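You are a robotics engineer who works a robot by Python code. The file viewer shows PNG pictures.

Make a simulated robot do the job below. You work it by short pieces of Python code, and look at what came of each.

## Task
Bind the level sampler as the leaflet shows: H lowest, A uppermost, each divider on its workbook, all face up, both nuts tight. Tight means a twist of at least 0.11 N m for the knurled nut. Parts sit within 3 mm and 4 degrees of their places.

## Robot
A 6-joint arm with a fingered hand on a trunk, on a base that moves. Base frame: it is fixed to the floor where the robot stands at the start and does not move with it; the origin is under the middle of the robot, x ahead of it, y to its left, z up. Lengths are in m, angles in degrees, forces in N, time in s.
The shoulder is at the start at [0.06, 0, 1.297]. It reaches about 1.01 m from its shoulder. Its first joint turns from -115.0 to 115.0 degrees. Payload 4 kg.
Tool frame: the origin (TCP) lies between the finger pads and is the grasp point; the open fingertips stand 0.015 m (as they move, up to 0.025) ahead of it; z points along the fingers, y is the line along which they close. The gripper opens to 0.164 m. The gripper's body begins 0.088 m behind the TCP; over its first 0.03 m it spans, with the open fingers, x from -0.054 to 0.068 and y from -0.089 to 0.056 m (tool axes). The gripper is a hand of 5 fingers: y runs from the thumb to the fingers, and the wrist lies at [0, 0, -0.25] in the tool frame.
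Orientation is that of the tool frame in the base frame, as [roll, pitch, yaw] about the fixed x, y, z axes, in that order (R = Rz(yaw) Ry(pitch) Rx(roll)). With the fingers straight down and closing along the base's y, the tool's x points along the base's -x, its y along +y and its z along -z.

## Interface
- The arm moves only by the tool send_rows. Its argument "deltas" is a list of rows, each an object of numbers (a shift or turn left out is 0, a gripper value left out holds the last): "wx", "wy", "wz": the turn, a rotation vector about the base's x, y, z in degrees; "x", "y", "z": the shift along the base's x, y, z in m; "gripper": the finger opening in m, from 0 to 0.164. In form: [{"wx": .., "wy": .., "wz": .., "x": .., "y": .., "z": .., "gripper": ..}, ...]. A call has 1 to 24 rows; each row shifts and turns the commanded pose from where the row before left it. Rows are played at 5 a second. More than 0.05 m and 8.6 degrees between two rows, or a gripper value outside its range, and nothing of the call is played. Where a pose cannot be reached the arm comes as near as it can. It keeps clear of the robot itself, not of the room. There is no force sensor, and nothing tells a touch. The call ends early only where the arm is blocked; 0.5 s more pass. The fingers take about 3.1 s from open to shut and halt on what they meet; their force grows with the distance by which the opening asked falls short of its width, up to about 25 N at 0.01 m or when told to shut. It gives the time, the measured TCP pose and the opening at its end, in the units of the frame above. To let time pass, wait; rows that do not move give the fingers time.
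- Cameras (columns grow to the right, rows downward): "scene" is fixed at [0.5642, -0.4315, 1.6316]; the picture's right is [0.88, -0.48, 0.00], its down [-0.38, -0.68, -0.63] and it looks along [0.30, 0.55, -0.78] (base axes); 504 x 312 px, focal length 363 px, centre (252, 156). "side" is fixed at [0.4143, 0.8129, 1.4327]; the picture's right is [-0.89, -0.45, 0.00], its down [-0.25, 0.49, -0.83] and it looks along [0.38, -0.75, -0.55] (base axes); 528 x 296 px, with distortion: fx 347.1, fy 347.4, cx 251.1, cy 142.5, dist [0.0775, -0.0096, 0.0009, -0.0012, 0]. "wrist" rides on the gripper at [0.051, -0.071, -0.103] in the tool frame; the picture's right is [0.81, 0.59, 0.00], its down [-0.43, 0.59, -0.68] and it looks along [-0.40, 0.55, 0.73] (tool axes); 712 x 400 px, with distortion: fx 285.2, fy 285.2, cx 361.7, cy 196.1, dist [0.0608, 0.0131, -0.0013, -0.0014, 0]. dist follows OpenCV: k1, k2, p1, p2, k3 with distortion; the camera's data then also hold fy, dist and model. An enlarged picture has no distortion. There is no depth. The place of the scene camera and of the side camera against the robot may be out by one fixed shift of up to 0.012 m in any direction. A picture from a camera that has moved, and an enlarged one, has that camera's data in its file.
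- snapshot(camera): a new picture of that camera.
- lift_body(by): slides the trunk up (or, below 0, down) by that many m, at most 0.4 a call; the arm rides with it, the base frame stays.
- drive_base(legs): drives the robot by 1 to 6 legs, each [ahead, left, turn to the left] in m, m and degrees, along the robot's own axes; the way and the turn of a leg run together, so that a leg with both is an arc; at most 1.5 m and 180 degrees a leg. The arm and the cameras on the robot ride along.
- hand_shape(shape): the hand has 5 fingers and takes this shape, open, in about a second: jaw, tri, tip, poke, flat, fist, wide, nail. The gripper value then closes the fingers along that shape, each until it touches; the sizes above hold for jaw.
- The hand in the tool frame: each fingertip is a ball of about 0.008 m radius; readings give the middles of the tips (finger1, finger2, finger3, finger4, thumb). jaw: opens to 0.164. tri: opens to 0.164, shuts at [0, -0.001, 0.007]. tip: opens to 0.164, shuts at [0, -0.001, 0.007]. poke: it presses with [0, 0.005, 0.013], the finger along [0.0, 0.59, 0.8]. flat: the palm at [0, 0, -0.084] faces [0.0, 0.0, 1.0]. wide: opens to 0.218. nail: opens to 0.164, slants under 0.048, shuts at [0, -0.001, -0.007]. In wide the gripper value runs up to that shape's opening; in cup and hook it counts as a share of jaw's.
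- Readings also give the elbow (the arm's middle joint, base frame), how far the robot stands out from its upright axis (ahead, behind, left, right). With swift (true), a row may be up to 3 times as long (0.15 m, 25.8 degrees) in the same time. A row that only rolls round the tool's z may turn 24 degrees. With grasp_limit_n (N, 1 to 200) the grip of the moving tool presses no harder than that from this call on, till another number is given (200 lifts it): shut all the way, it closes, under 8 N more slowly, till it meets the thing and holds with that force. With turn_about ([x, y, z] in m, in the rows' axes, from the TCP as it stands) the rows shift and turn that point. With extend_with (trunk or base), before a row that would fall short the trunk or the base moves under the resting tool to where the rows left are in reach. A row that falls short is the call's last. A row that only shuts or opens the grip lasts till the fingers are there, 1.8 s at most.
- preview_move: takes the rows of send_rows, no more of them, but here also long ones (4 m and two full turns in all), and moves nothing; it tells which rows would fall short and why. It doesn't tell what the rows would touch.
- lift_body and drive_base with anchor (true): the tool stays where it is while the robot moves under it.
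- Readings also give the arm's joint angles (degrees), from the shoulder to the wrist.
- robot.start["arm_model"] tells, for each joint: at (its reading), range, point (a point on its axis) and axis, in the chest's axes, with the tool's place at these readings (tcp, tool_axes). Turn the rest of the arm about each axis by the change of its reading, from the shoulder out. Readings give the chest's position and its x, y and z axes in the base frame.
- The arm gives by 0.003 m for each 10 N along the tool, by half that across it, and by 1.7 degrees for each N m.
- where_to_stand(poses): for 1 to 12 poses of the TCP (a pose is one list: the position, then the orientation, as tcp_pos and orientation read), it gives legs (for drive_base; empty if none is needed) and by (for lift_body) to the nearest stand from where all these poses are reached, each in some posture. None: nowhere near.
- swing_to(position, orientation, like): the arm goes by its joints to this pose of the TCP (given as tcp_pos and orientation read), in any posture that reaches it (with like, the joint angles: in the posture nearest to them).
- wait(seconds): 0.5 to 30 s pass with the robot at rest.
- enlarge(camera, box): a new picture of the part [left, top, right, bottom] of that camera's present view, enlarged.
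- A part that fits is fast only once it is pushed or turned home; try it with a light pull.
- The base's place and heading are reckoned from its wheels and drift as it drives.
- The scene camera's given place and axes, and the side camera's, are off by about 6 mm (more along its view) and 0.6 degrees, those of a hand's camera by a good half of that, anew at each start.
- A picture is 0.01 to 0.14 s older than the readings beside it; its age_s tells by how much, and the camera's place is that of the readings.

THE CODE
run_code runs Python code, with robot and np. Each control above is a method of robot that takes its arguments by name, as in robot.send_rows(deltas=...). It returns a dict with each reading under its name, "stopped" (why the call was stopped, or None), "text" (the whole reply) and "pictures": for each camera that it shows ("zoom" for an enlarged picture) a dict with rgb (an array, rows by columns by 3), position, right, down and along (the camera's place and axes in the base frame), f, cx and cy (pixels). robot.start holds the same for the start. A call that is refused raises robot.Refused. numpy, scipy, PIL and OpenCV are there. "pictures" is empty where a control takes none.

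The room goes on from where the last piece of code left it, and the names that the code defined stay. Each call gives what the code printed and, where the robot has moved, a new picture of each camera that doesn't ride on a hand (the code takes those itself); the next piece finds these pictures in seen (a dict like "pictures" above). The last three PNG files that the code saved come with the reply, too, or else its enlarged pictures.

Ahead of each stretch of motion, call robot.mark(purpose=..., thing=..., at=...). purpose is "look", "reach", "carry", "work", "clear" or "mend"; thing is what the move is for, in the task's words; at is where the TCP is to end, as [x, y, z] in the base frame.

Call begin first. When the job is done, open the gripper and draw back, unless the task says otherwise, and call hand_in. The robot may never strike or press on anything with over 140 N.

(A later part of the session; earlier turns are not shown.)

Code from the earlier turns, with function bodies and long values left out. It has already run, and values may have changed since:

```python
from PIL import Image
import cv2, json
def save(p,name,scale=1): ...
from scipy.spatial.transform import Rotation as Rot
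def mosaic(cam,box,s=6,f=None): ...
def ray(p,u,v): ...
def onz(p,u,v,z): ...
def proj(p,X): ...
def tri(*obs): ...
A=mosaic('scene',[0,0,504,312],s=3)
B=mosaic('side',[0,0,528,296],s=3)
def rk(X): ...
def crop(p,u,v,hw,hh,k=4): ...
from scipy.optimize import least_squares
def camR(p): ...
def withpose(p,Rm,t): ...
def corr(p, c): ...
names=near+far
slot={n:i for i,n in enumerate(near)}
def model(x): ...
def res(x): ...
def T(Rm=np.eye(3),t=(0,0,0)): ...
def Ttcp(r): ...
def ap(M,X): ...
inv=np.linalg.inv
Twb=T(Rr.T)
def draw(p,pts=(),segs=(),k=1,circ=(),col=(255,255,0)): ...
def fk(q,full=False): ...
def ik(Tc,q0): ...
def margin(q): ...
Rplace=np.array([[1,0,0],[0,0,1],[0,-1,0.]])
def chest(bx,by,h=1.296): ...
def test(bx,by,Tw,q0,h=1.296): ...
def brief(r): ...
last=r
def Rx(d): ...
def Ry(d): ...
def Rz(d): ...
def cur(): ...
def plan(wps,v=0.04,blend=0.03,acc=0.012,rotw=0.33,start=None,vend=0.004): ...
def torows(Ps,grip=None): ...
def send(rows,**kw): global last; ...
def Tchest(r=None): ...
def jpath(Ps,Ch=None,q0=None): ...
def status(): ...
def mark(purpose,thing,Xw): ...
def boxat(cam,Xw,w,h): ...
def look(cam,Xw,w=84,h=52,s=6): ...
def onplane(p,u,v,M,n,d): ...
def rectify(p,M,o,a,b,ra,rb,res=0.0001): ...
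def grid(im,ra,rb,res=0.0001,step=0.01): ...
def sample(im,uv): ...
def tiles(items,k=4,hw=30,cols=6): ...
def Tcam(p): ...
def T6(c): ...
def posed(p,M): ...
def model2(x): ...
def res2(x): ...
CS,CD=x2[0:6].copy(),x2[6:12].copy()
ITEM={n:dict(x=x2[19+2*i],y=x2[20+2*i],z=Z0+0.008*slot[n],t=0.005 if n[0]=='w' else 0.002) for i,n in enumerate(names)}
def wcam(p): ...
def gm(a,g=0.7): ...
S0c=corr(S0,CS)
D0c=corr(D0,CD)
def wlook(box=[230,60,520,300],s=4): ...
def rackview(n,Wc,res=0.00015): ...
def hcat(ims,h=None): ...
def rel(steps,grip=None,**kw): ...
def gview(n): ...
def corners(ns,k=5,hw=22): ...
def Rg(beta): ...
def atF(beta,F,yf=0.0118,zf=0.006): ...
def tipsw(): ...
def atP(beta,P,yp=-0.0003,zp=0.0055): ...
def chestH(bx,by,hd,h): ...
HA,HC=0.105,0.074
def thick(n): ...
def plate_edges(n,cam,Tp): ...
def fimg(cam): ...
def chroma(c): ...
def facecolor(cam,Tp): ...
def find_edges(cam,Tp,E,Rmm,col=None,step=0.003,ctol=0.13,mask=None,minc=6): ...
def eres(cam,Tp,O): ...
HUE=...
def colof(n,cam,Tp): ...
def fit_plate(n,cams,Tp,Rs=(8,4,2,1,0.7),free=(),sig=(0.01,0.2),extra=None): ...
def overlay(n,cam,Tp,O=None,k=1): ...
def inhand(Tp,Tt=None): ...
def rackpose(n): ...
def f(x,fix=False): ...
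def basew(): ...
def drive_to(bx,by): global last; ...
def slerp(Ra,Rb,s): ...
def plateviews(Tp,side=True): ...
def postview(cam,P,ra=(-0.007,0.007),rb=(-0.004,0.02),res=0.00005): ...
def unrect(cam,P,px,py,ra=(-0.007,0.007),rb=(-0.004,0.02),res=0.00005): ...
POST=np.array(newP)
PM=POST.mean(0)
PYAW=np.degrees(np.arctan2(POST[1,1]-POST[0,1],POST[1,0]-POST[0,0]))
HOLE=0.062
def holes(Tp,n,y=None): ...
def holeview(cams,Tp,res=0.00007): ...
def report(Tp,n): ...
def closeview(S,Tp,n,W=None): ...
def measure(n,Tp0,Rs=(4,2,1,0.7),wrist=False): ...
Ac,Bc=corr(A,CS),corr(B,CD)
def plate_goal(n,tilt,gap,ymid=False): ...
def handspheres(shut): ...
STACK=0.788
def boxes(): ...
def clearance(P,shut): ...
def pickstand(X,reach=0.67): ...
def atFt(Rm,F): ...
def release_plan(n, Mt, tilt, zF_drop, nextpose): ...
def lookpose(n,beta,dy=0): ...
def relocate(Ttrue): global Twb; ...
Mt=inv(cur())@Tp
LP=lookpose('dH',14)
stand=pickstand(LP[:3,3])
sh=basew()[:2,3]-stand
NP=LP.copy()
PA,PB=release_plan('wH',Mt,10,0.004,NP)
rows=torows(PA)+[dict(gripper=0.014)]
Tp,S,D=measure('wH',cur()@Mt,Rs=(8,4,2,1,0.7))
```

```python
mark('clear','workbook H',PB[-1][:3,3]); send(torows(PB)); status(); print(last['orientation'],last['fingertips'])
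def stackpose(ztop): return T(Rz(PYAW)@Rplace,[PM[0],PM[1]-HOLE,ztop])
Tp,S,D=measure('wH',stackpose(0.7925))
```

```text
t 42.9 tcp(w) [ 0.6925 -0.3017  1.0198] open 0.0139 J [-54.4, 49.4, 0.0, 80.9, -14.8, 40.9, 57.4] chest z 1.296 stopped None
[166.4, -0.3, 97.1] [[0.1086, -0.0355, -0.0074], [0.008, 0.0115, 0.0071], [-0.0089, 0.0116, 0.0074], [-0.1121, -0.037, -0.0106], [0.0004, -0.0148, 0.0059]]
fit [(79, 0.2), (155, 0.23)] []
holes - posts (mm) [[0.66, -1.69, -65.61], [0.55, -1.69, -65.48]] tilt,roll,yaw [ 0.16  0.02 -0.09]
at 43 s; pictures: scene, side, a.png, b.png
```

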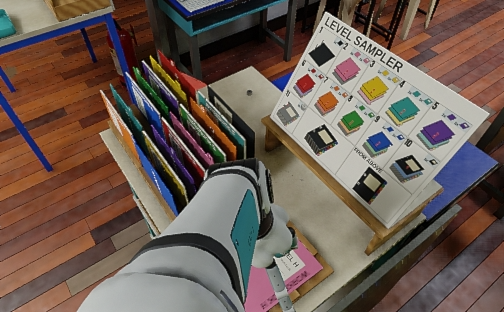

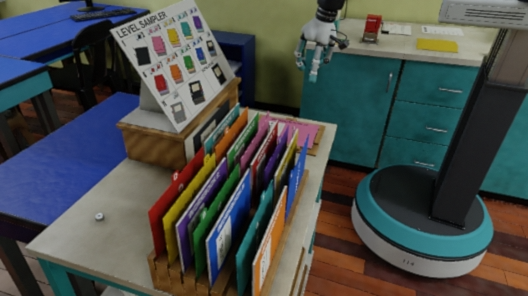

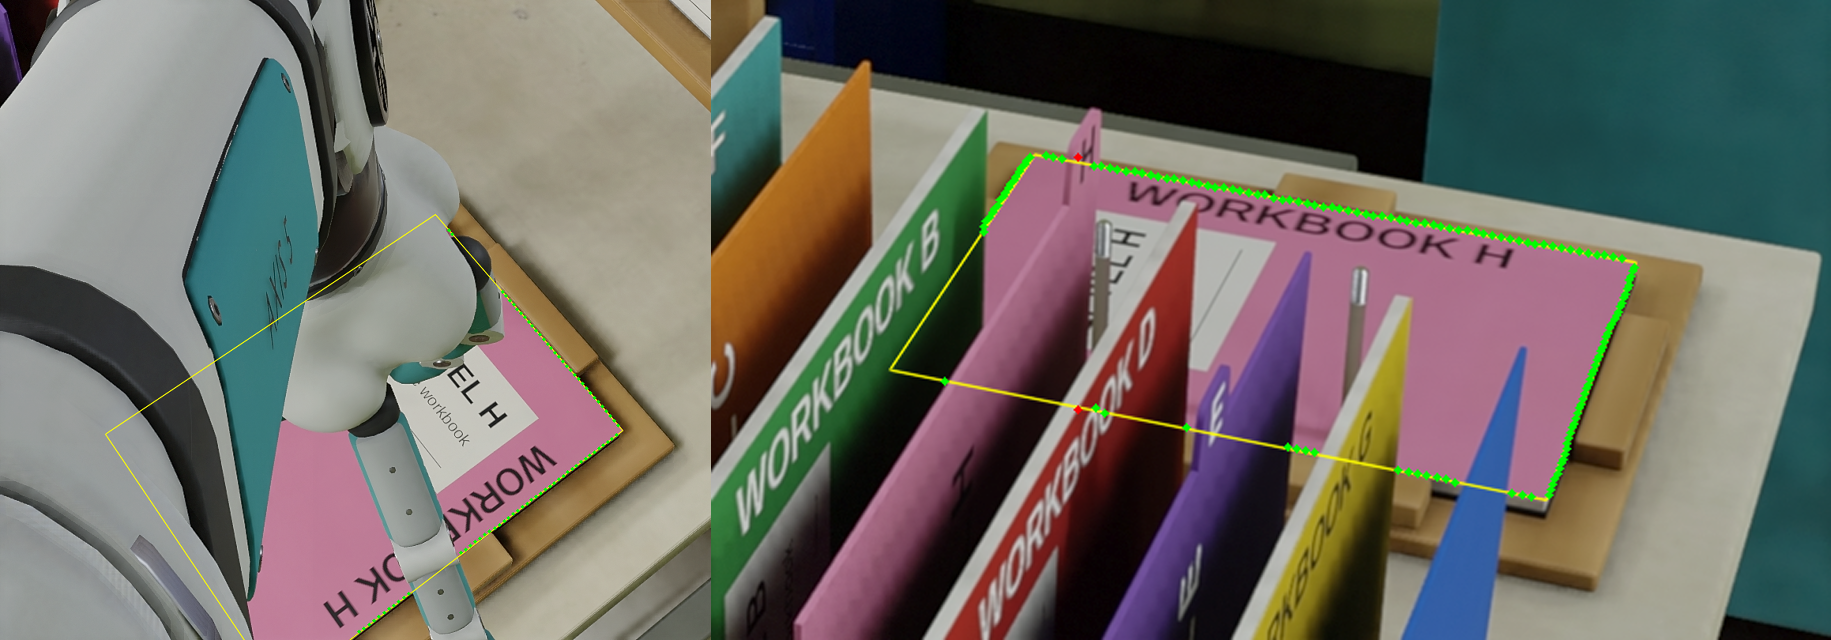

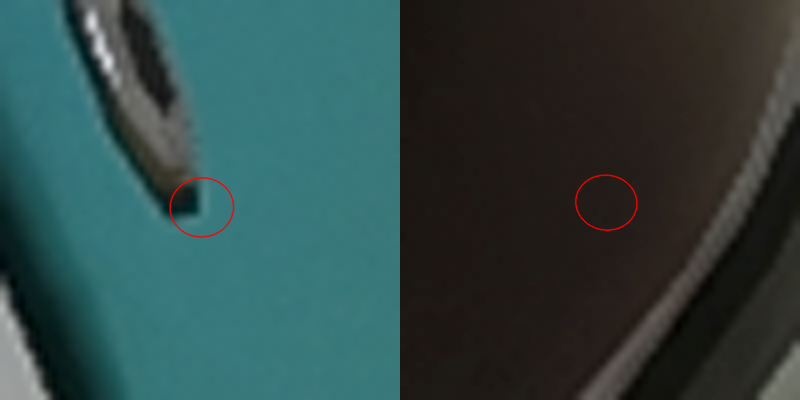

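```python
DONE=['wH']; STACK=0.7899+0.0041
def sideedges(n,cam,Tp):
    E=[]
    for a,b,nr in plate_edges(n,cam,Tp):
        if nr[2]==1: E.append((a,b,nr))
        elif nr[2]==0: E.append((a,a+(b-a)*0.25,nr))
    return E
def locate_rack(n,W=None,Rs=(10,6,3,1.5,0.8),skip=(),apply=True,zsig=0.001):
    global Twb
    W=W or wlook([120,0,640,345],3); fimg(W); c=cur()[:3,3].copy()
    use=[m for m in names if m not in DONE and m not in skip and abs(slot[m]-slot[n])<=3]
    def Dm(x): return T(t=c+x[:3])@T(Rot.from_rotvec(x[3:6]).as_matrix())@T(t=-c)
    x=np.zeros(6+len(use)); P={m:rackpose(m) for m in use}
    def PP(x,i,m): return T(t=[x[6+i],0,0])@P[m]
    for R in Rs:
        Wc=posed(W,Dm(x)@Tcam(W)); O={m:find_edges(Wc,PP(x,i,m),sideedges(m,Wc,P[m]),R,np.array(HUE[m[1]],float),step=0.002,ctol=0.2) for i,m in enumerate(use)}
        def f(x):
            Wc=posed(W,Dm(x)@Tcam(W))
            return np.concatenate([eres(Wc,PP(x,i,m),O[m]) for i,m in enumerate(use)]+[x[:2]/0.02,[x[2]/zsig*2],x[3:5]/0.001,[x[5]/0.02],x[6:]/0.0002])
        def loss(z):
            k=len(z)-len(x); r=np.stack([np.log1p(z),1/(1+z),-1/(1+z)**2]); r[0,k:]=z[k:]; r[1,k:]=1; r[2,k:]=0; return r
        x=least_squares(f,x,loss=loss,f_scale=max(0.8,R*0.7),x_scale=0.001).x
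    Wc=posed(W,Dm(x)@Tcam(W)); im=gm(W['rgb'],0.8); st_={}
    for i,m in enumerate(use):
        e=eres(Wc,PP(x,i,m),O[m]) if len(O[m]) else np.zeros(0); st_[m]=(int((np.abs(e)<1.5).sum()),round(x[6+i]*1000,1))
        im=draw(dict(Wc,rgb=im),segs=[(ap(PP(x,i,m),a),ap(PP(x,i,m),b)) for a,b,_ in sideedges(m,Wc,P[m]) if min((ap(P[m],q)-Wc['position'])@Wc['along'] for q in (a,b))>0.03])
        for o,ee in zip(O[m],e): cv2.circle(im,(int(o[3]),int(o[4])),2,(0,255,0) if abs(ee)<1.5 else (255,0,0),-1)
    print('hand is really at (mm)',(x[:3]*1000).round(1),'turn',np.degrees(x[3:6]).round(2),st_); Image.fromarray(im).save('a.png')
    if apply: Twb=T(t=[c[0]+x[0],c[1]+x[1],0])@T(Rz(np.degrees(x[5])))@T(t=[-c[0],-c[1],0])@Twb
    return x,Wc
mark('reach','divider H',LP[:3,3])
d=LP[:2,3]-cur()[:2,3]; drive_to(*(basew()[:2,3]+d)); status(); print(last['fingertips'])
x,Wc=locate_rack('dH',skip=('dF',))
Image.fromarray(rackview('dH',Wc)).save('b.png'); print(cur()[:3,3]-LP[:3,3])
```

```text
drive [-0.0035  0.369 ] -> [ 0.1916 -0.3871] [0.2383, -0.3602, -0.5] None
t 45.5 tcp(w) [0.7372 0.0663 1.0189] open 0.0139 J [-54.3, 49.2, 0.0, 81.2, -14.8, 40.7, 57.4] chest z 1.2961 stopped None
[[0.1086, -0.0355, -0.0074], [0.008, 0.0115, 0.0071], [-0.0089, 0.0116, 0.0074], [-0.1121, -0.037, -0.0106], [0.0004, -0.0148, 0.0059]]
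hand is really at (mm) [5.2 2.3 1.6] turn [ 0.04 -0.09  0.1 ] {'wG': (39, np.float64(0.3)), 'dE': (63, np.float64(0.3)), 'wD': (77, np.float64(0.0)), 'dH': (54, np.float64(-0.2)), 'wB': (106, np.float64(0.0)), 'dC': (61, np.float64(0.1)), 'wF': (65, np.float64(-0.3)), 'wA': (0, np.float64(0.0)), 'dB': (0, np.float64(0.0)), 'wE': (8, np.float64(-0.2)), 'dG': (0, np.float64(0.0)), 'dD': (0, np.float64(0.0))}
[ 0.0049  0.004  -0.0006]
at 46 s; pictures: scene, side, a.png, b.png
```

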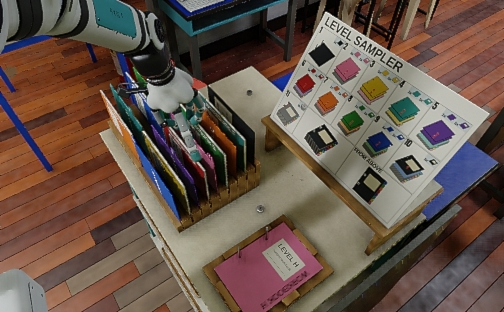

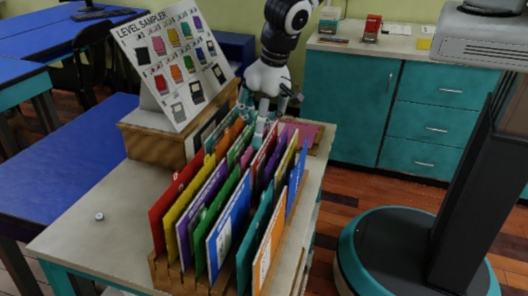

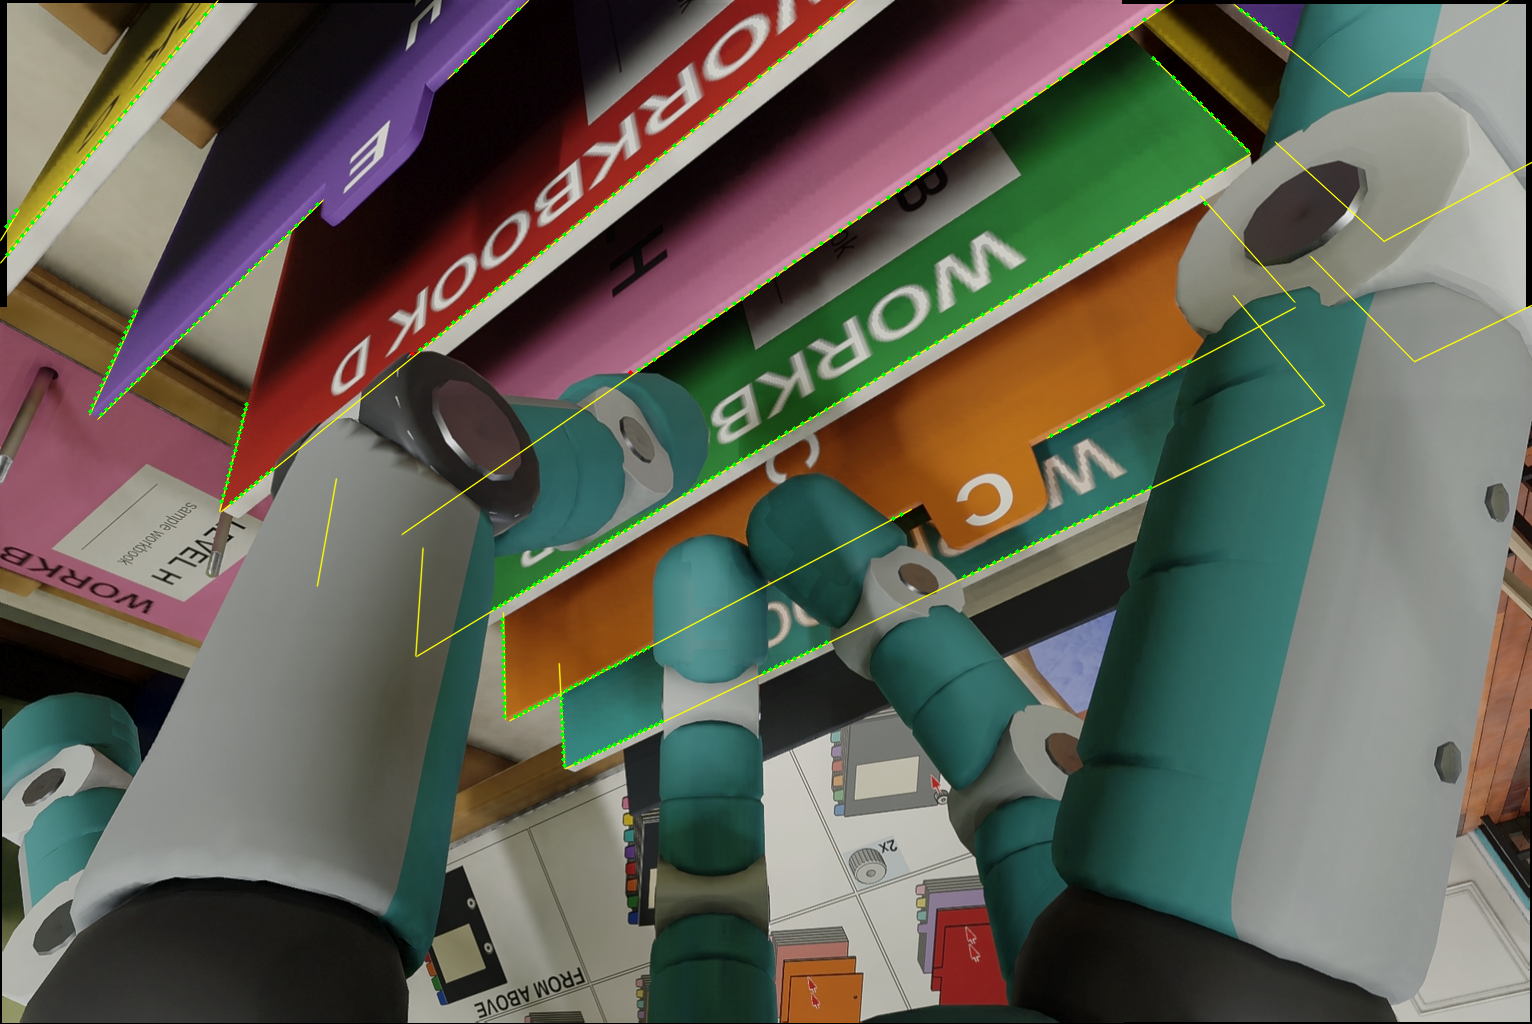

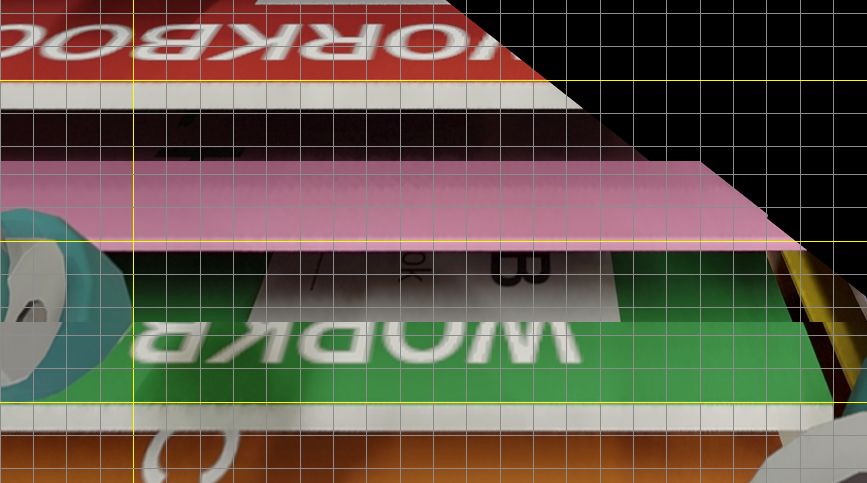

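```python
Twb=T(t=[0,0,x[2]])@Twb
POST0=POST.copy()
def up4(p,uv,hw,hh): return crop(p,uv[0],uv[1],hw,hh,4).astype(np.float32), np.round(uv)-[hw,hh]
def measure_posts(show=True):
    global POST,PM,PYAW
    S=look('scene',POST0.mean(0),84,52); new=[]; ims=[]
    for P in POST0:
        uv0=proj(S0c,P); tm,o0=up4(S0c,uv0,9,9); c0=(uv0-o0+0.5)*4-0.5
        mk=np.zeros(tm.shape[:2],np.float32); cv2.circle(mk,tuple(int(a) for a in np.round(c0+[0,2])),23,1,-1)
        uv=proj(S,P); im,o=up4(S,uv,24,24)
        R=cv2.matchTemplate(im.mean(2),tm.mean(2),cv2.TM_CCOEFF_NORMED,mask=mk); R=np.nan_to_num(R,nan=0,posinf=0,neginf=0); j,i=np.unravel_index(R.argmax(),R.shape)
        px=(np.array([i,j])+c0+0.5)/4-0.5+o
        new.append(P+onz(S,*px,P[2])-onz(S0c,*uv0,P[2])); v=im.astype(np.uint8).copy(); cv2.circle(v,tuple(int(round(a)) for a in np.array([i,j])+c0),16,(255,0,0),1); ims.append(v)
        print('post match',round(float(R.max()),2),((new[-1]-P)*1000).round(2),end='; ')
    POST=np.array(new); PM=POST.mean(0); PYAW=np.degrees(np.arctan2(POST[1,1]-POST[0,1],POST[1,0]-POST[0,0])); print(PM,round(PYAW,2),round(np.linalg.norm(POST[1]-POST[0]),4))
    return np.hstack(ims)
Image.fromarray(measure_posts()).save('c.png')
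it=ITEM['dH']; xbk=it['x']+it['t']; top=it['z']; yt=it['y']-0.105+0.0135
G=atF(10,[xbk+0.0112,yt,top+0.012+0.012])
mark('reach','divider H',G[:3,3]); Ps=plan([G],v=0.025); print(len(Ps),jpath(Ps)[1:]); send(torows(Ps)); status(); print(tipsw()-[xbk,yt,top])
x,Wc=locate_rack('dH',skip=('dF',),Rs=(3,1.5,0.8)); Twb=T(t=[0,0,x[2]])@Twb; print(tipsw()-[xbk,yt,top])
```

```text
post match 0.7 [-0.21 -0.97  0.  ]; post match 0.9 [-0.18 -1.21  0.  ]; [ 0.7416 -0.1946  0.8554] -0.27 0.0801
7 (np.float64(6.003803540562644e-07), np.float64(39.782489290274626), np.float64(3.138222851598144))
t 47.1 tcp(w) [ 0.742  -0.0279  0.9943] open 0.0139 J [-46.9, 44.7, 0.0, 94.3, -11.5, 33.4, 48.7] chest z 1.2954 stopped None
[[-0.0366  0.1077  0.0291]
 [ 0.0121  0.0071  0.0229]
 [ 0.0123 -0.0098  0.0226]
 [-0.0388 -0.113   0.0312]
 [-0.014  -0.0005  0.0194]]
hand is really at (mm) [-1.5  0.9 -1.3] turn [-0.01  0.02  0.09] {'wG': (6, np.float64(-0.1)), 'dE': (41, np.float64(0.1)), 'wD': (61, np.float64(-0.0)), 'dH': (44, np.float64(-0.3)), 'wB': (35, np.float64(0.0)), 'dC': (29, np.float64(0.2)), 'wF': (22, np.float64(-0.0)), 'wA': (0, np.float64(0.0)), 'dB': (0, np.float64(0.0)), 'wE': (0, np.float64(0.0)), 'dG': (0, np.float64(0.0)), 'dD': (0, np.float64(0.0))}
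[[-0.0383  0.1085  0.0278]
 [ 0.0106  0.008   0.0216]
 [ 0.0108 -0.0089  0.0213]
 [-0.0402 -0.1122  0.0299]
 [-0.0155  0.0004  0.0181]]
at 47 s; pictures: scene, side, c.png, a.png
```

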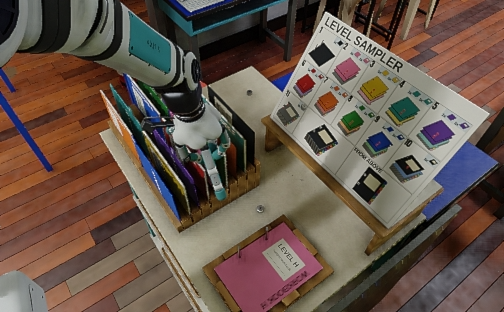

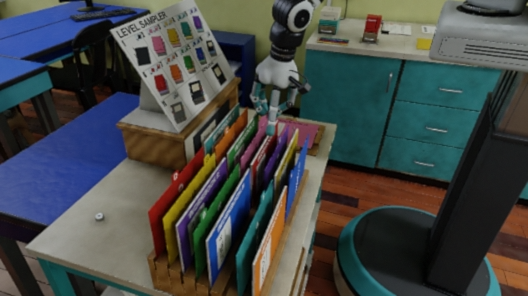

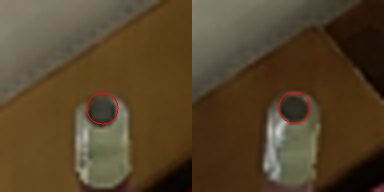

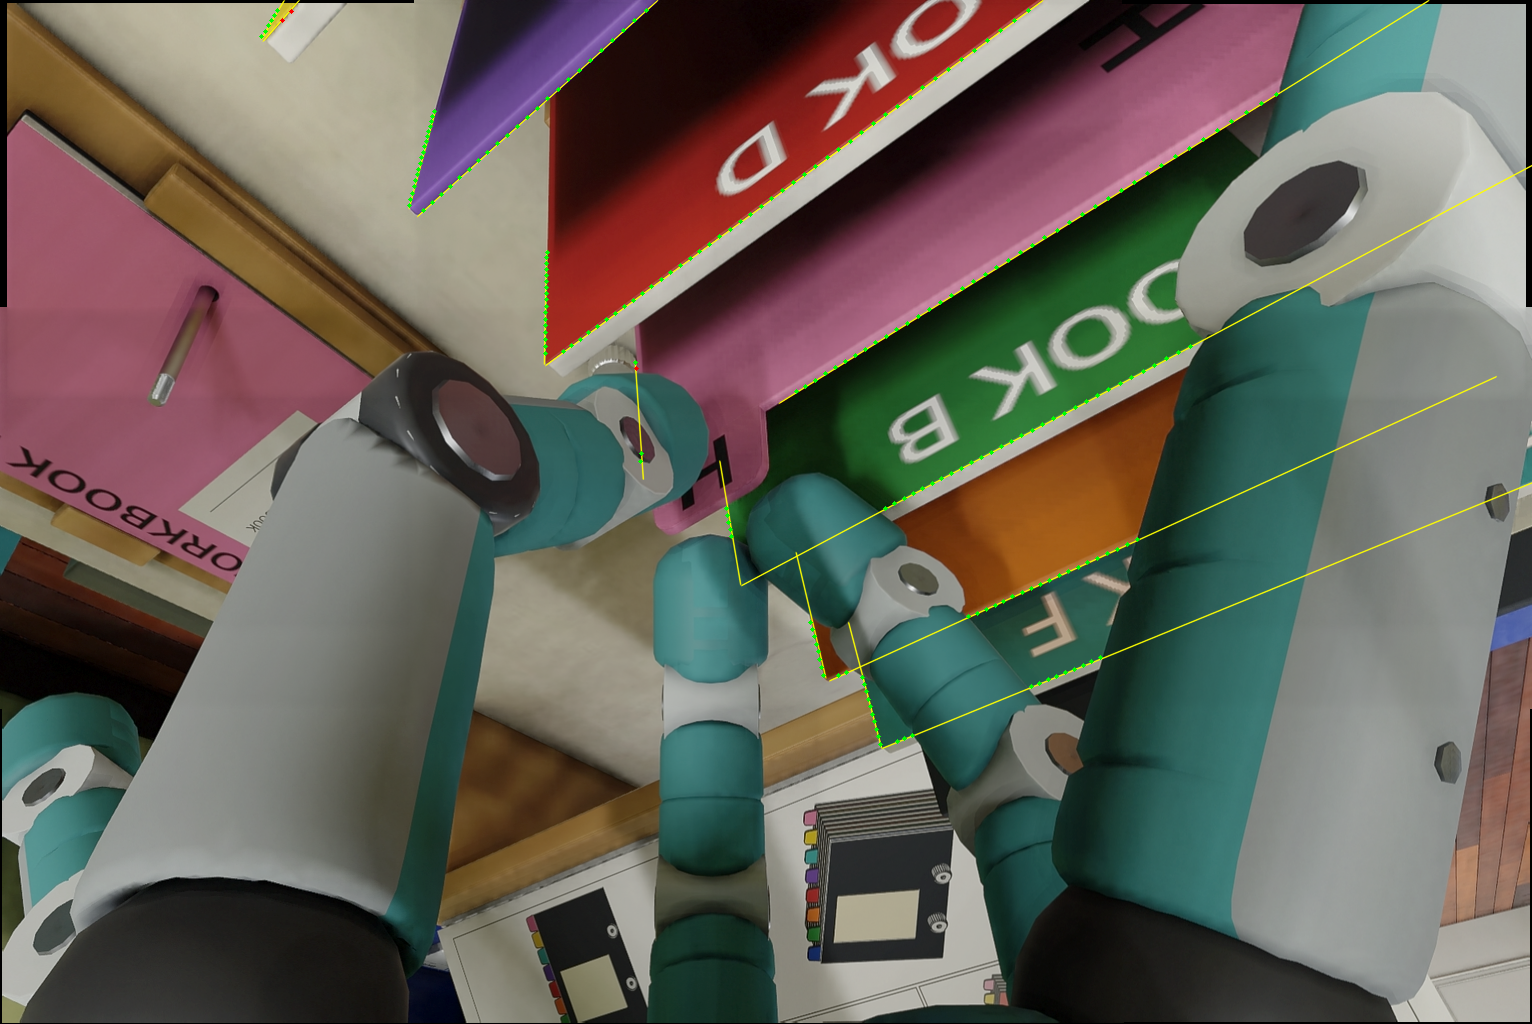

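```python
def Fnow(): t=tipsw(); return (t[1]+t[2])/2
def Pnow(): return ap(cur(),[0,-0.0003,0.0055])
F=Fnow(); d=np.array([xbk+0.0100,yt,top+0.0038])-F
mark('reach','divider H',cur()[:3,3]+d)
c=cur(); Ps=plan([T(c[:3,:3],c[:3,3]+d)],v=0.007,vend=0.002); rows=torows(Ps)+[dict(gripper=0.0,z=-0.0012),dict(z=0.0)]
send(rows); status(); print(tipsw()-[xbk,yt,top],last['fingertips'])
P=Pnow(); xs=0.6324+0.028*slot['dH']
wp=[atP(9,[P[0]+0.001,P[1],P[2]+0.005]),atP(0,[xs-0.002,P[1],P[2]+0.028]),atP(0,[xs-0.002,P[1],P[2]+0.045])]
mark('carry','divider H',wp[-1][:3,3]); Ps=plan(wp,v=[0.005,0.016,0.012],blend=0.005); send(torows(Ps)); status(); print(last['fingertips'])
Tp0=cur()@T(t=[0.0915,-0.001,0.008])@T(t=[0,0,HC])
S=look('scene',Tp0[:3,3]+[0,0,0.03],130,150); D=look('side',Tp0[:3,3]+[0,0,0.04],88,100); W=wlook([230,0,712,300],4)
Tp,cc,O=fit_plate('dH',[S,D,W],Tp0,Rs=(6,4,2,1,0.7),free=(2,)); Mh=inhand(Tp)
Image.fromarray(hcat([overlay('dH',c,Tp,o) for c,o in zip(cc[:2],O)],900)).save('a.png'); Image.fromarray(overlay('dH',cc[2],Tp,O[2])).save('b.png')
```

```text
t 48.5 tcp(w) [ 0.7386 -0.0275  0.9755] open 0.0001 J [-47.0, 46.8, 0.0, 93.8, -12.1, 31.9, 49.5] chest z 1.2954 stopped None
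[[-0.0402  0.108   0.0101]
 [ 0.0056  0.0059  0.0001]
 [ 0.0051 -0.0067 -0.0014]
 [-0.042  -0.1127  0.0126]
 [-0.0104 -0.0008 -0.0002]] [[0.1086, -0.0355, -0.0074], [0.0064, 0.0077, 0.0105], [-0.0062, 0.0069, 0.0118], [-0.1121, -0.037, -0.0106], [-0.0003, -0.0081, 0.0079]]
t 50.4 tcp(w) [ 0.7432 -0.0251  1.0216] open 0.0001 J [-44.1, 46.5, 0.0, 85.2, 0.4, 48.6, 36.4] chest z 1.2954 stopped None
[[0.0978, -0.0322, 0.0014], [0.0064, 0.0058, 0.0068], [-0.0048, 0.006, 0.0082], [-0.0895, -0.0288, 0.0043], [-0.0001, -0.0059, 0.0055]]
fit [(98, 0.1), (101, 0.11), (54, 0.08)] [ 0.0001  0.0008 -0.     -0.0122 -0.0002  0.0049]
in hand: fore-edge middle [ 0.0993 -0.0048  0.002 ] turn xyz [-2.5  -2.45  0.75]
at 50 s; pictures: scene, side, a.png, b.png
```

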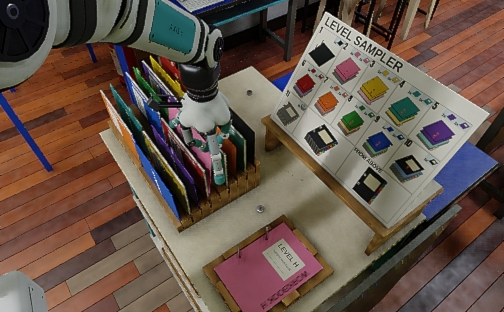

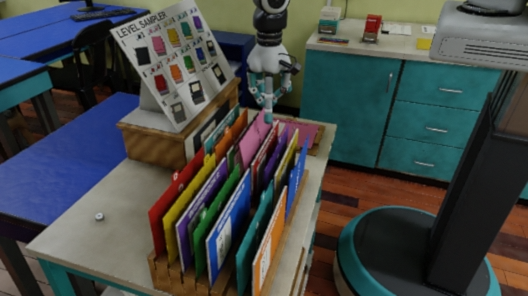

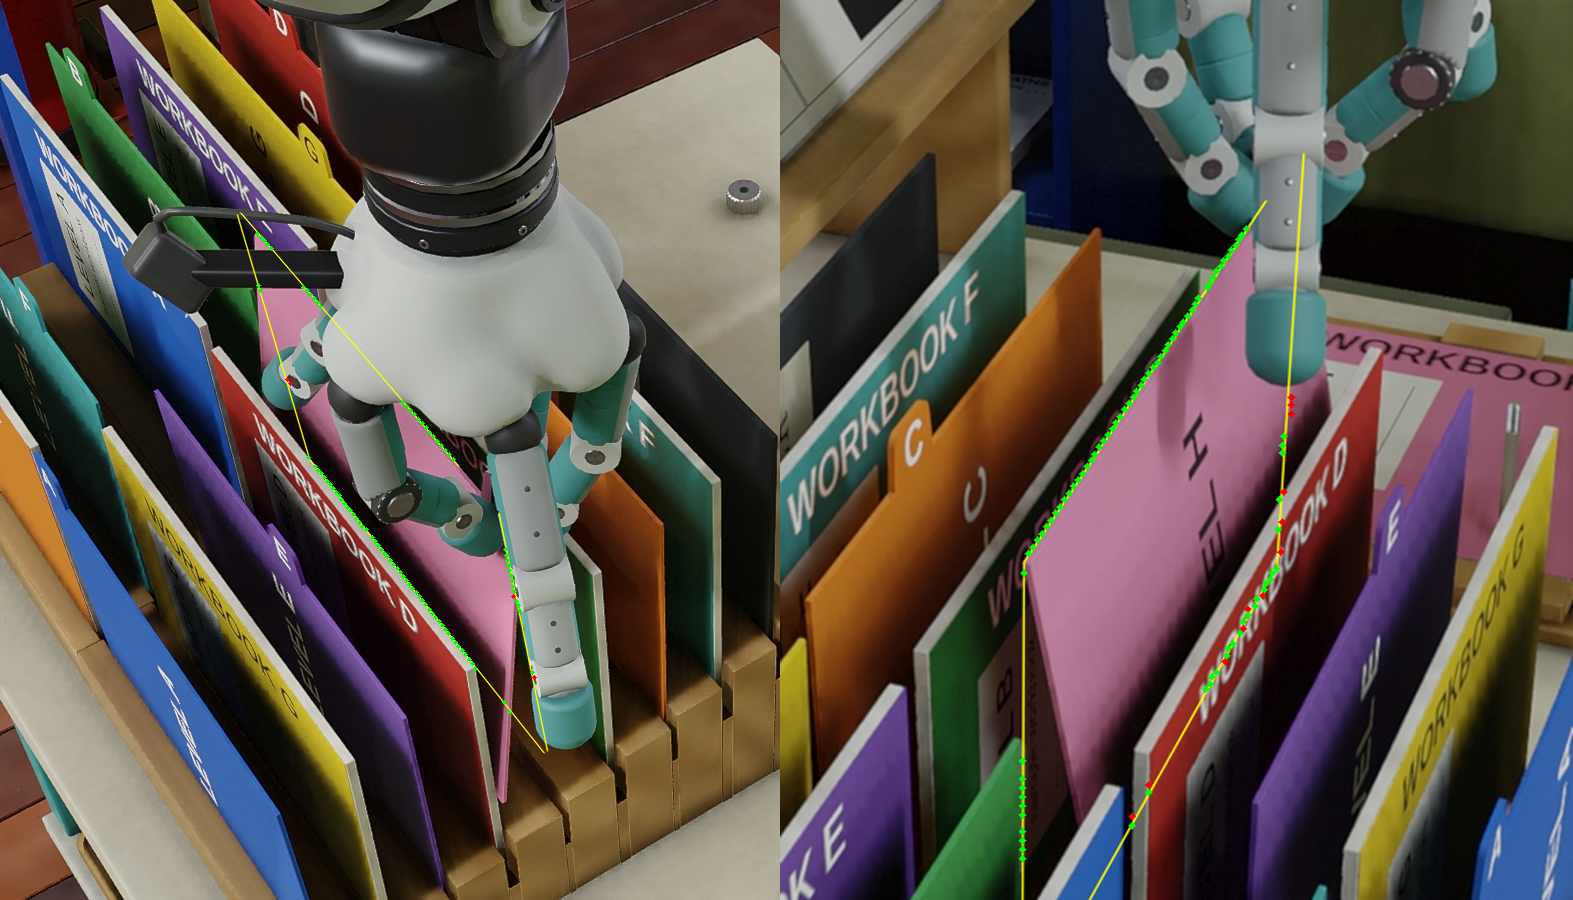

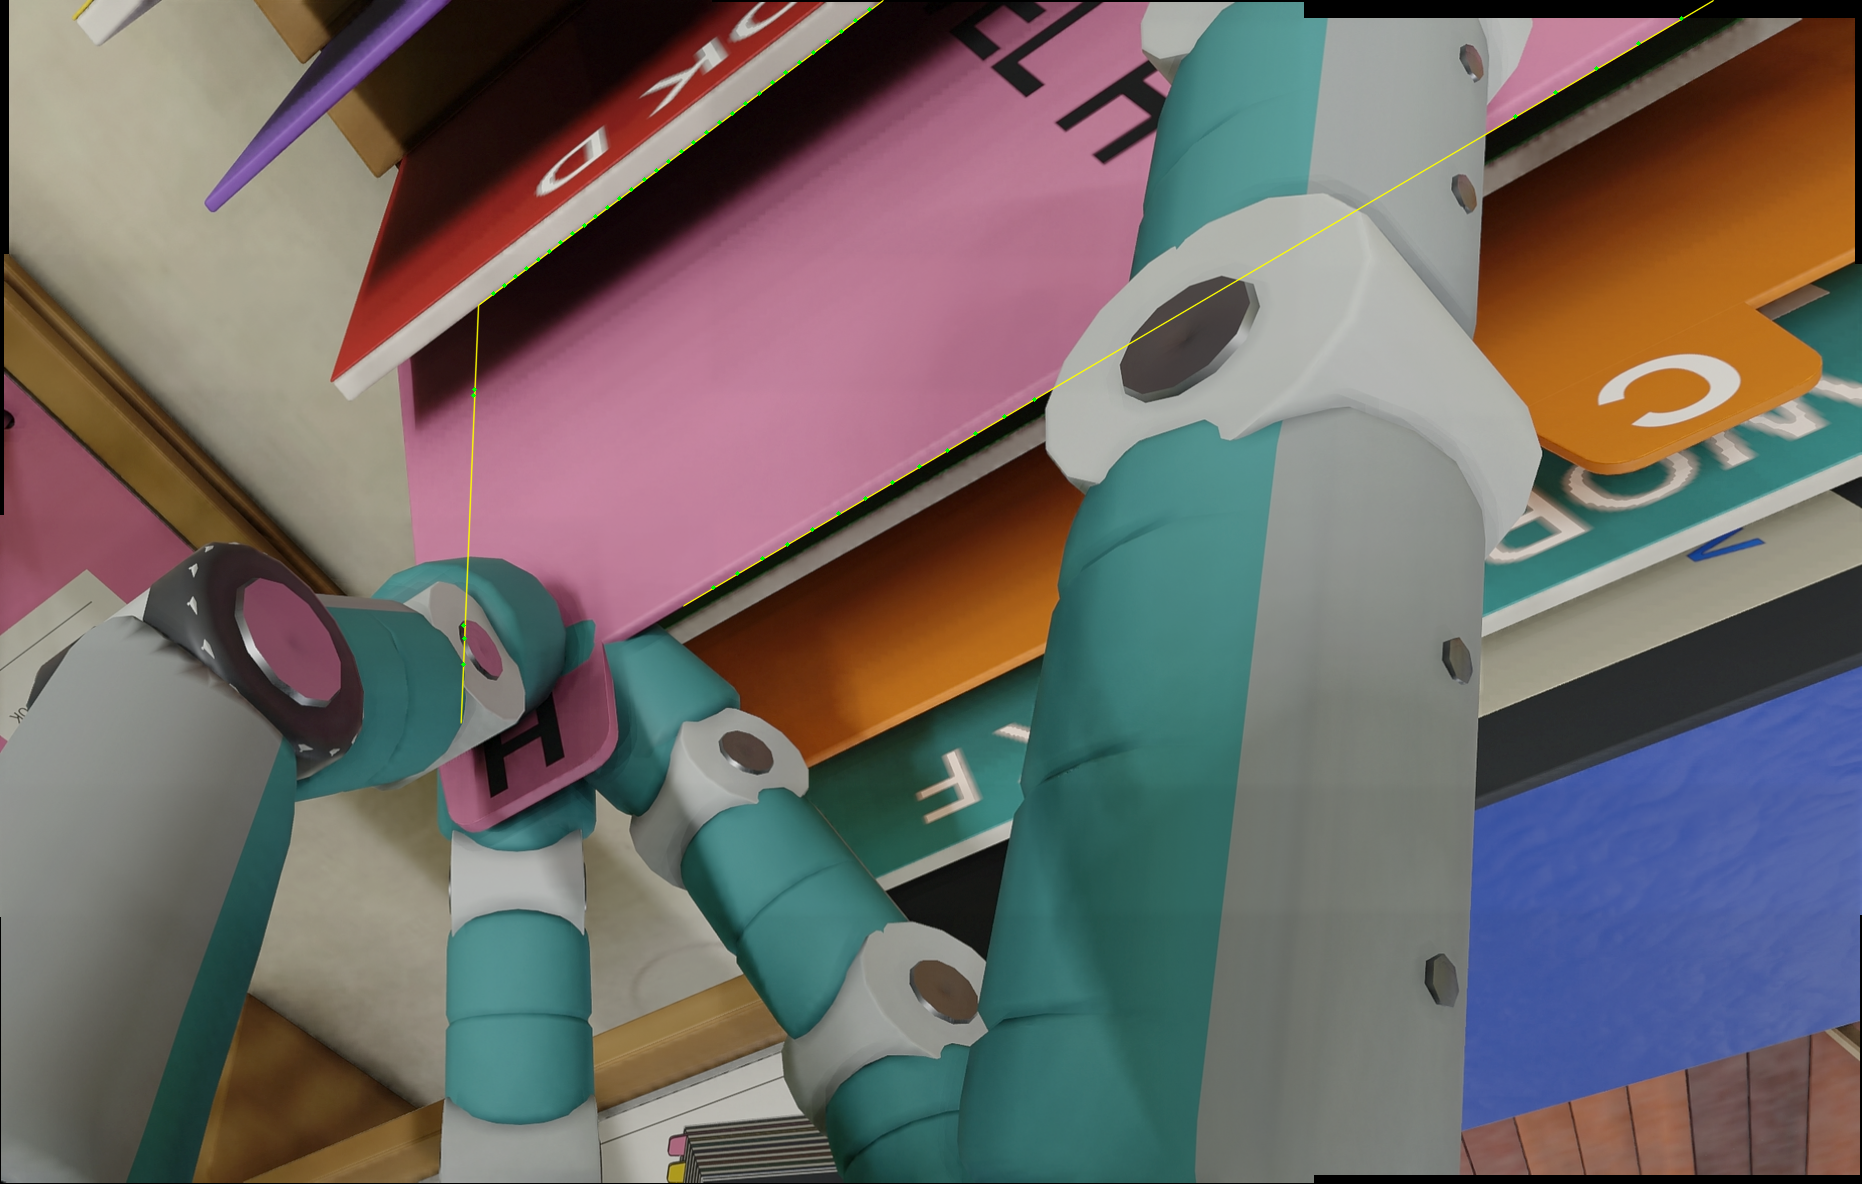

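```python
_pe=plate_edges; USE='fslh'
def plate_edges(n,cam,Tp):
    key={(0,0,1):'f',(0,0,-1):'s',(1,0,0):'l',(-1,0,0):'h'}
    return [e for e in _pe(n,cam,Tp) if key[tuple(int(v) for v in e[2])] in USE]
USE='flh'
Tp0=cur()@T(t=[0,-0.001,0.006])@T(Rx(8))@T(t=[0.0915,0,HC])
Tp,cc,O=fit_plate('dH',[S,D,W],Tp0,Rs=(6,4,2,1,0.7),free=(2,)); Mh=inhand(Tp); USE='fslh'
Image.fromarray(hcat([overlay('dH',c,Tp,o) for c,o in zip(cc[:2],O)],900)).save('a.png')
print(ap(Tp,np.array([[-HA,0,-HC],[HA,0,-HC],[-HA,0,HC],[HA,0,HC]])))
```

```text
fit [(88, 0.17), (95, 0.14), (41, 0.04)] [ 0.0001  0.0012  0.     -0.0001  0.0057  0.0028]
in hand: fore-edge middle [ 0.092  -0.0011  0.0084] turn xyz [ 8.45 -1.74  0.51]
[[ 0.7413 -0.0381  1.0164]
 [ 0.7429  0.1718  1.0096]
 [ 0.7183 -0.0427  0.8703]
 [ 0.7199  0.1672  0.8634]]
at 50 s; pictures: a.png
```

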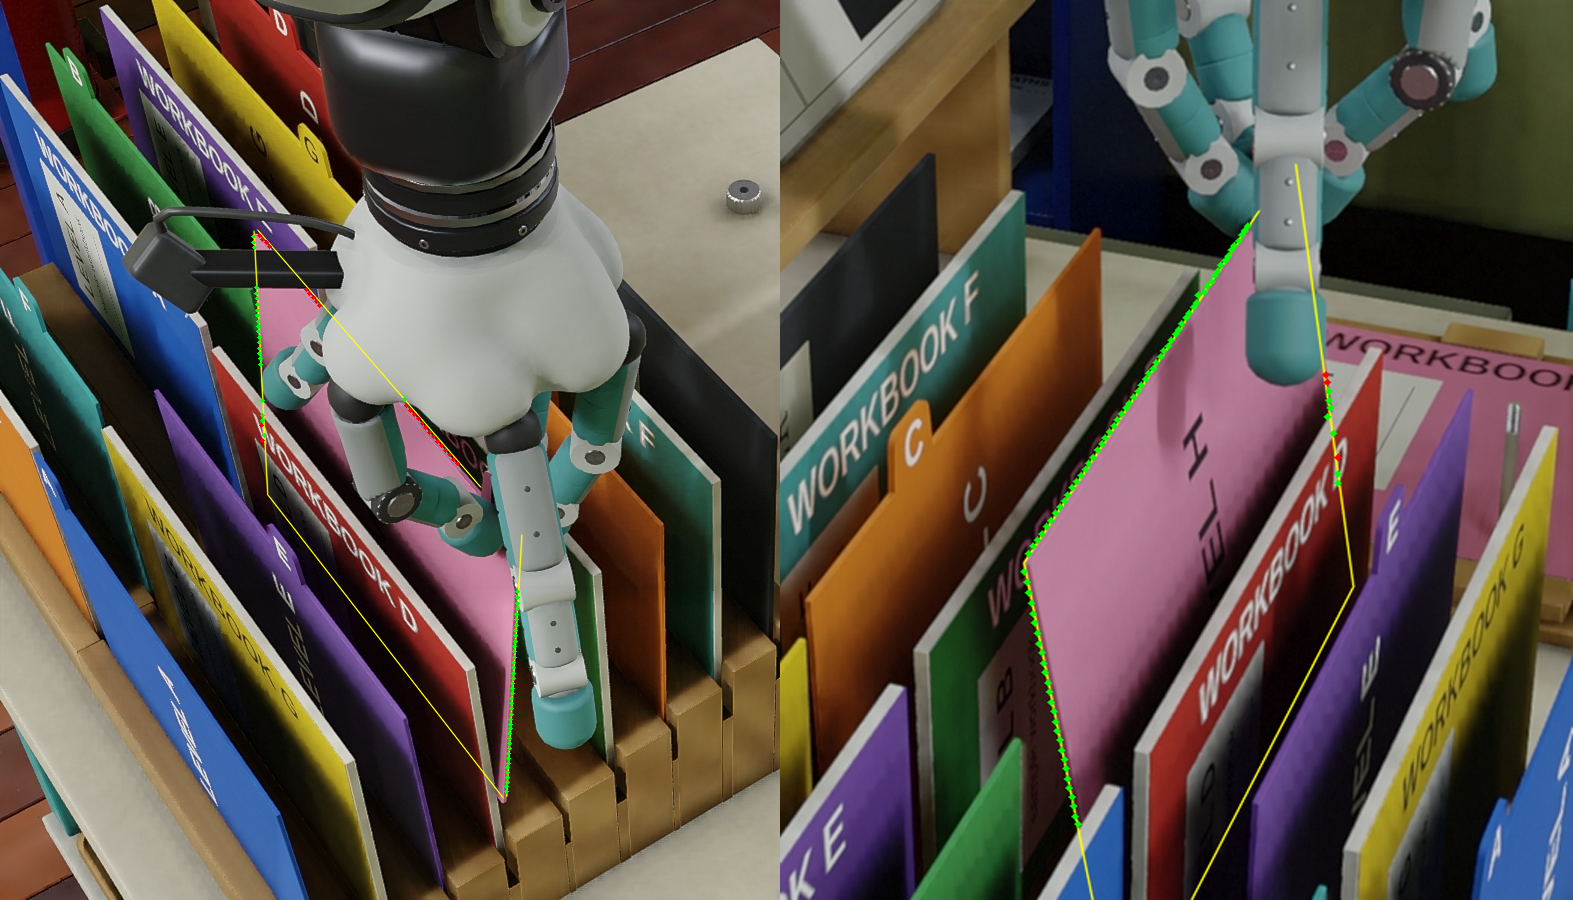

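```python
def placestand(Tt,Jmax=77.0,frm=None):
    """nearest stand (bx,by) from which tool pose Tt is reached with wrist margin"""
    frm=basew()[:2,3] if frm is None else frm; hd=Rot.from_matrix(basew()[:3,:3]).as_rotvec(degrees=True)[2]; best=None
    for bx in (0.19,0.17,0.15,0.13,0.11):
        for by in np.arange(-0.56,-0.7551,-0.0195):
            q,e=ik(inv(chestH(bx,by,hd,1.296))@Tt,np.array([-25,90,60,105,75,20.]))
            if e<1e-4 and q[2]>36:
                cost=np.hypot(bx-frm[0],by-frm[1])+10*max(0,q[4]-Jmax)
                if best is None or cost<best[0]: best=(cost,bx,by,q.round())
    print('stand',best); return np.array(best[1:3])
n='dH'
Mg=T(t=[0,-0.001,0.006])@T(Rx(5))@T(Ry(-1.7))@T(t=[0.092,0,HC+0.002])
stand=placestand(plate_goal(n,4,0.0)@inv(Mg))
P=Pnow(); wp=[atP(7,[P[0]+0.002,P[1],P[2]+0.03]),atP(7,[P[0]+0.002,P[1],P[2]+0.122])]
mark('carry','divider H',(plate_goal(n,4,0.02)@inv(Mg))[:3,3]); Ps=plan(wp,v=0.03,blend=0.02); print(len(Ps),jpath(Ps)[1:]); send(torows(Ps)); status()
def heldfit(n,Mh,Rs=(10,6,4,2,1,0.7),use='fslh'):
    global USE
    Tp0=cur()@Mh; S=look('scene',Tp0[:3,3],150,170); D=look('side',Tp0[:3,3],110,130); W=wlook([230,0,712,300],4); USE=use
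    Tp,cc,O=fit_plate(n,[S,D,W],Tp0,Rs=Rs,free=(2,)); M=inhand(Tp); USE='fslh'
    Image.fromarray(hcat([overlay(n,c,Tp,o) for c,o in zip(cc,O)],600)[:,:1990]).save('a.png'); print('lowest corner',ap(Tp,np.array([[-HA,0,HC],[HA,0,HC]])))
    return M
Mh=heldfit(n,Mh)
```

```text
stand (np.float64(0.34103180210095374), 0.11, np.float64(-0.7159999999999997), array([-24.,  85.,  80., 106.,  77.,  14.]))
8 (np.float64(6.653438236328463e-07), np.float64(28.057154104717235), np.float64(3.190797129684576))
t 52.1 tcp(w) [ 0.7442 -0.0261  1.1413] open 0.0001 J [-45.8, 32.6, 0.0, 89.4, -5.5, 52.4, 41.2] chest z 1.2954 stopped None
fit [(164, 0.18), (177, 0.34), (82, 0.11)] [-0.0006  0.0036 -0.0031 -0.0004 -0.0093 -0.0005]
in hand: fore-edge middle [ 0.0917 -0.0022  0.0049] turn xyz [11.14 -3.07  0.27]
lowest corner [[ 0.7316 -0.0474  0.9944]
 [ 0.732   0.1623  0.9828]]
at 52 s; pictures: scene, side, a.png
```

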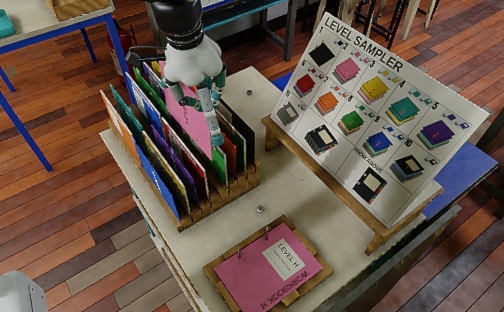

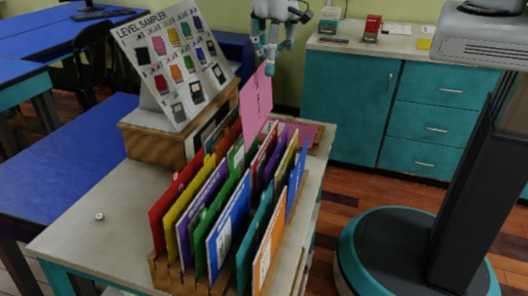

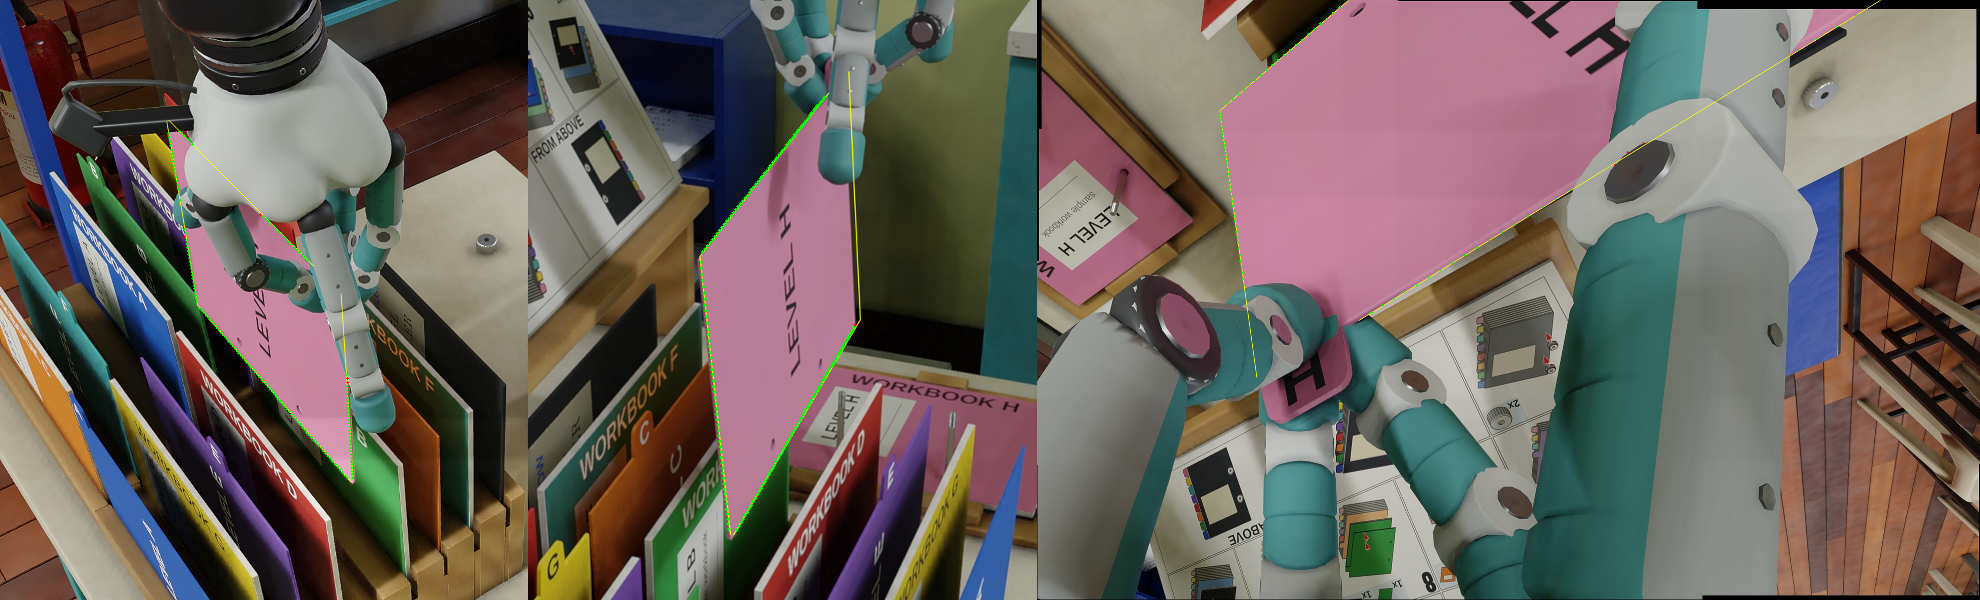

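```python
def toflat(n,Mg,gap=0.025,tilt=4):
    c=cur(); G=plate_goal(n,tilt,gap)@inv(Mg); Rf=G[:3,:3]; p=G[:3,3]
    z1=max(min(c[2,3]-0.02,1.10),1.05)
    wp=[T(slerp(c[:3,:3],Rf,0.45),[0.5*(c[0,3]+p[0]),0.5*(c[1,3]+p[1])-0.01,z1-0.02]),T(slerp(c[:3,:3],Rf,0.93),[p[0],p[1]-0.003,p[2]+0.055]),G]
    Ps=plan(wp,v=[0.046,0.046,0.03],blend=0.05); Q,e,m,dq=jpath(Ps)
    cor=np.array([[a,0,c_] for a in (-HA,0,HA) for c_ in (-HC,HC)]); X=np.array([ap(P@Mg,cor) for P in Ps]).reshape(-1,3)
    print('swing rows',len(Ps)-1,'err',round(e,5),'margin',round(m,1),'plate: lowest',X[:,2].min().round(3),'max x',X[:,0].max().round(3),'max y',X[:,1].max().round(3))
    return Ps,(e<1e-3 and m>0.5)
Mg=T(t=[0,-0.001,0.006])@T(Rx(8))@T(Ry(-5))@T(t=[0.092,0,HC+0.001])
stand=placestand(plate_goal(n,4,0.0)@inv(Mg))
drive_to(*stand); status()
Ps,ok=toflat(n,Mg,gap=0.03)
if ok:
    send(torows(Ps)); status(); print(last['fingertips'])
    Tp,S,D=measure(n,cur()@Mg,Rs=(14,10,6,4,2,1,0.7)); inhand(Tp)
```

```text
stand (np.float64(0.22980019302856342), 0.11, np.float64(-0.599), array([-11.,  81.,  89.,  97.,  77.,   9.]))
drive [-0.0583 -0.2223] -> [ 0.1059 -0.5939] [0.1734, -0.5779, -0.5] None
t 54.2 tcp(w) [ 0.6606 -0.2391  1.1432] open 0.0001 J [-45.8, 32.4, 0.0, 89.8, -5.4, 51.9, 41.2] chest z 1.2973 stopped None
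swing rows 19 err 0.0 margin 4.1 plate: lowest 0.886 max x 0.847 max y -0.043
t 58.5 tcp(w) [ 0.6471 -0.337   0.8946] open 0.0001 J [-10.5, 76.6, 0.0, 94.0, 96.2, 76.8, 9.1] chest z 1.2967 stopped None
[[0.0986, -0.0318, 0.0006], [0.0064, 0.0058, 0.0068], [-0.0055, 0.0067, 0.0085], [-0.0895, -0.0288, 0.0043], [-0.0002, -0.0044, 0.0051]]
fit [(219, 0.25), (228, 0.4)] []
holes - posts (mm) [[5.21, -8.03, 37.67], [4.93, -12.17, 36.32]] tilt,roll,yaw [ 1.34  1.04 -3.24]
in hand: fore-edge middle [0.0918 0.0032 0.0059] turn xyz [13.49 -2.27  1.27]
at 58 s; pictures: scene, side, a.png, b.png
```

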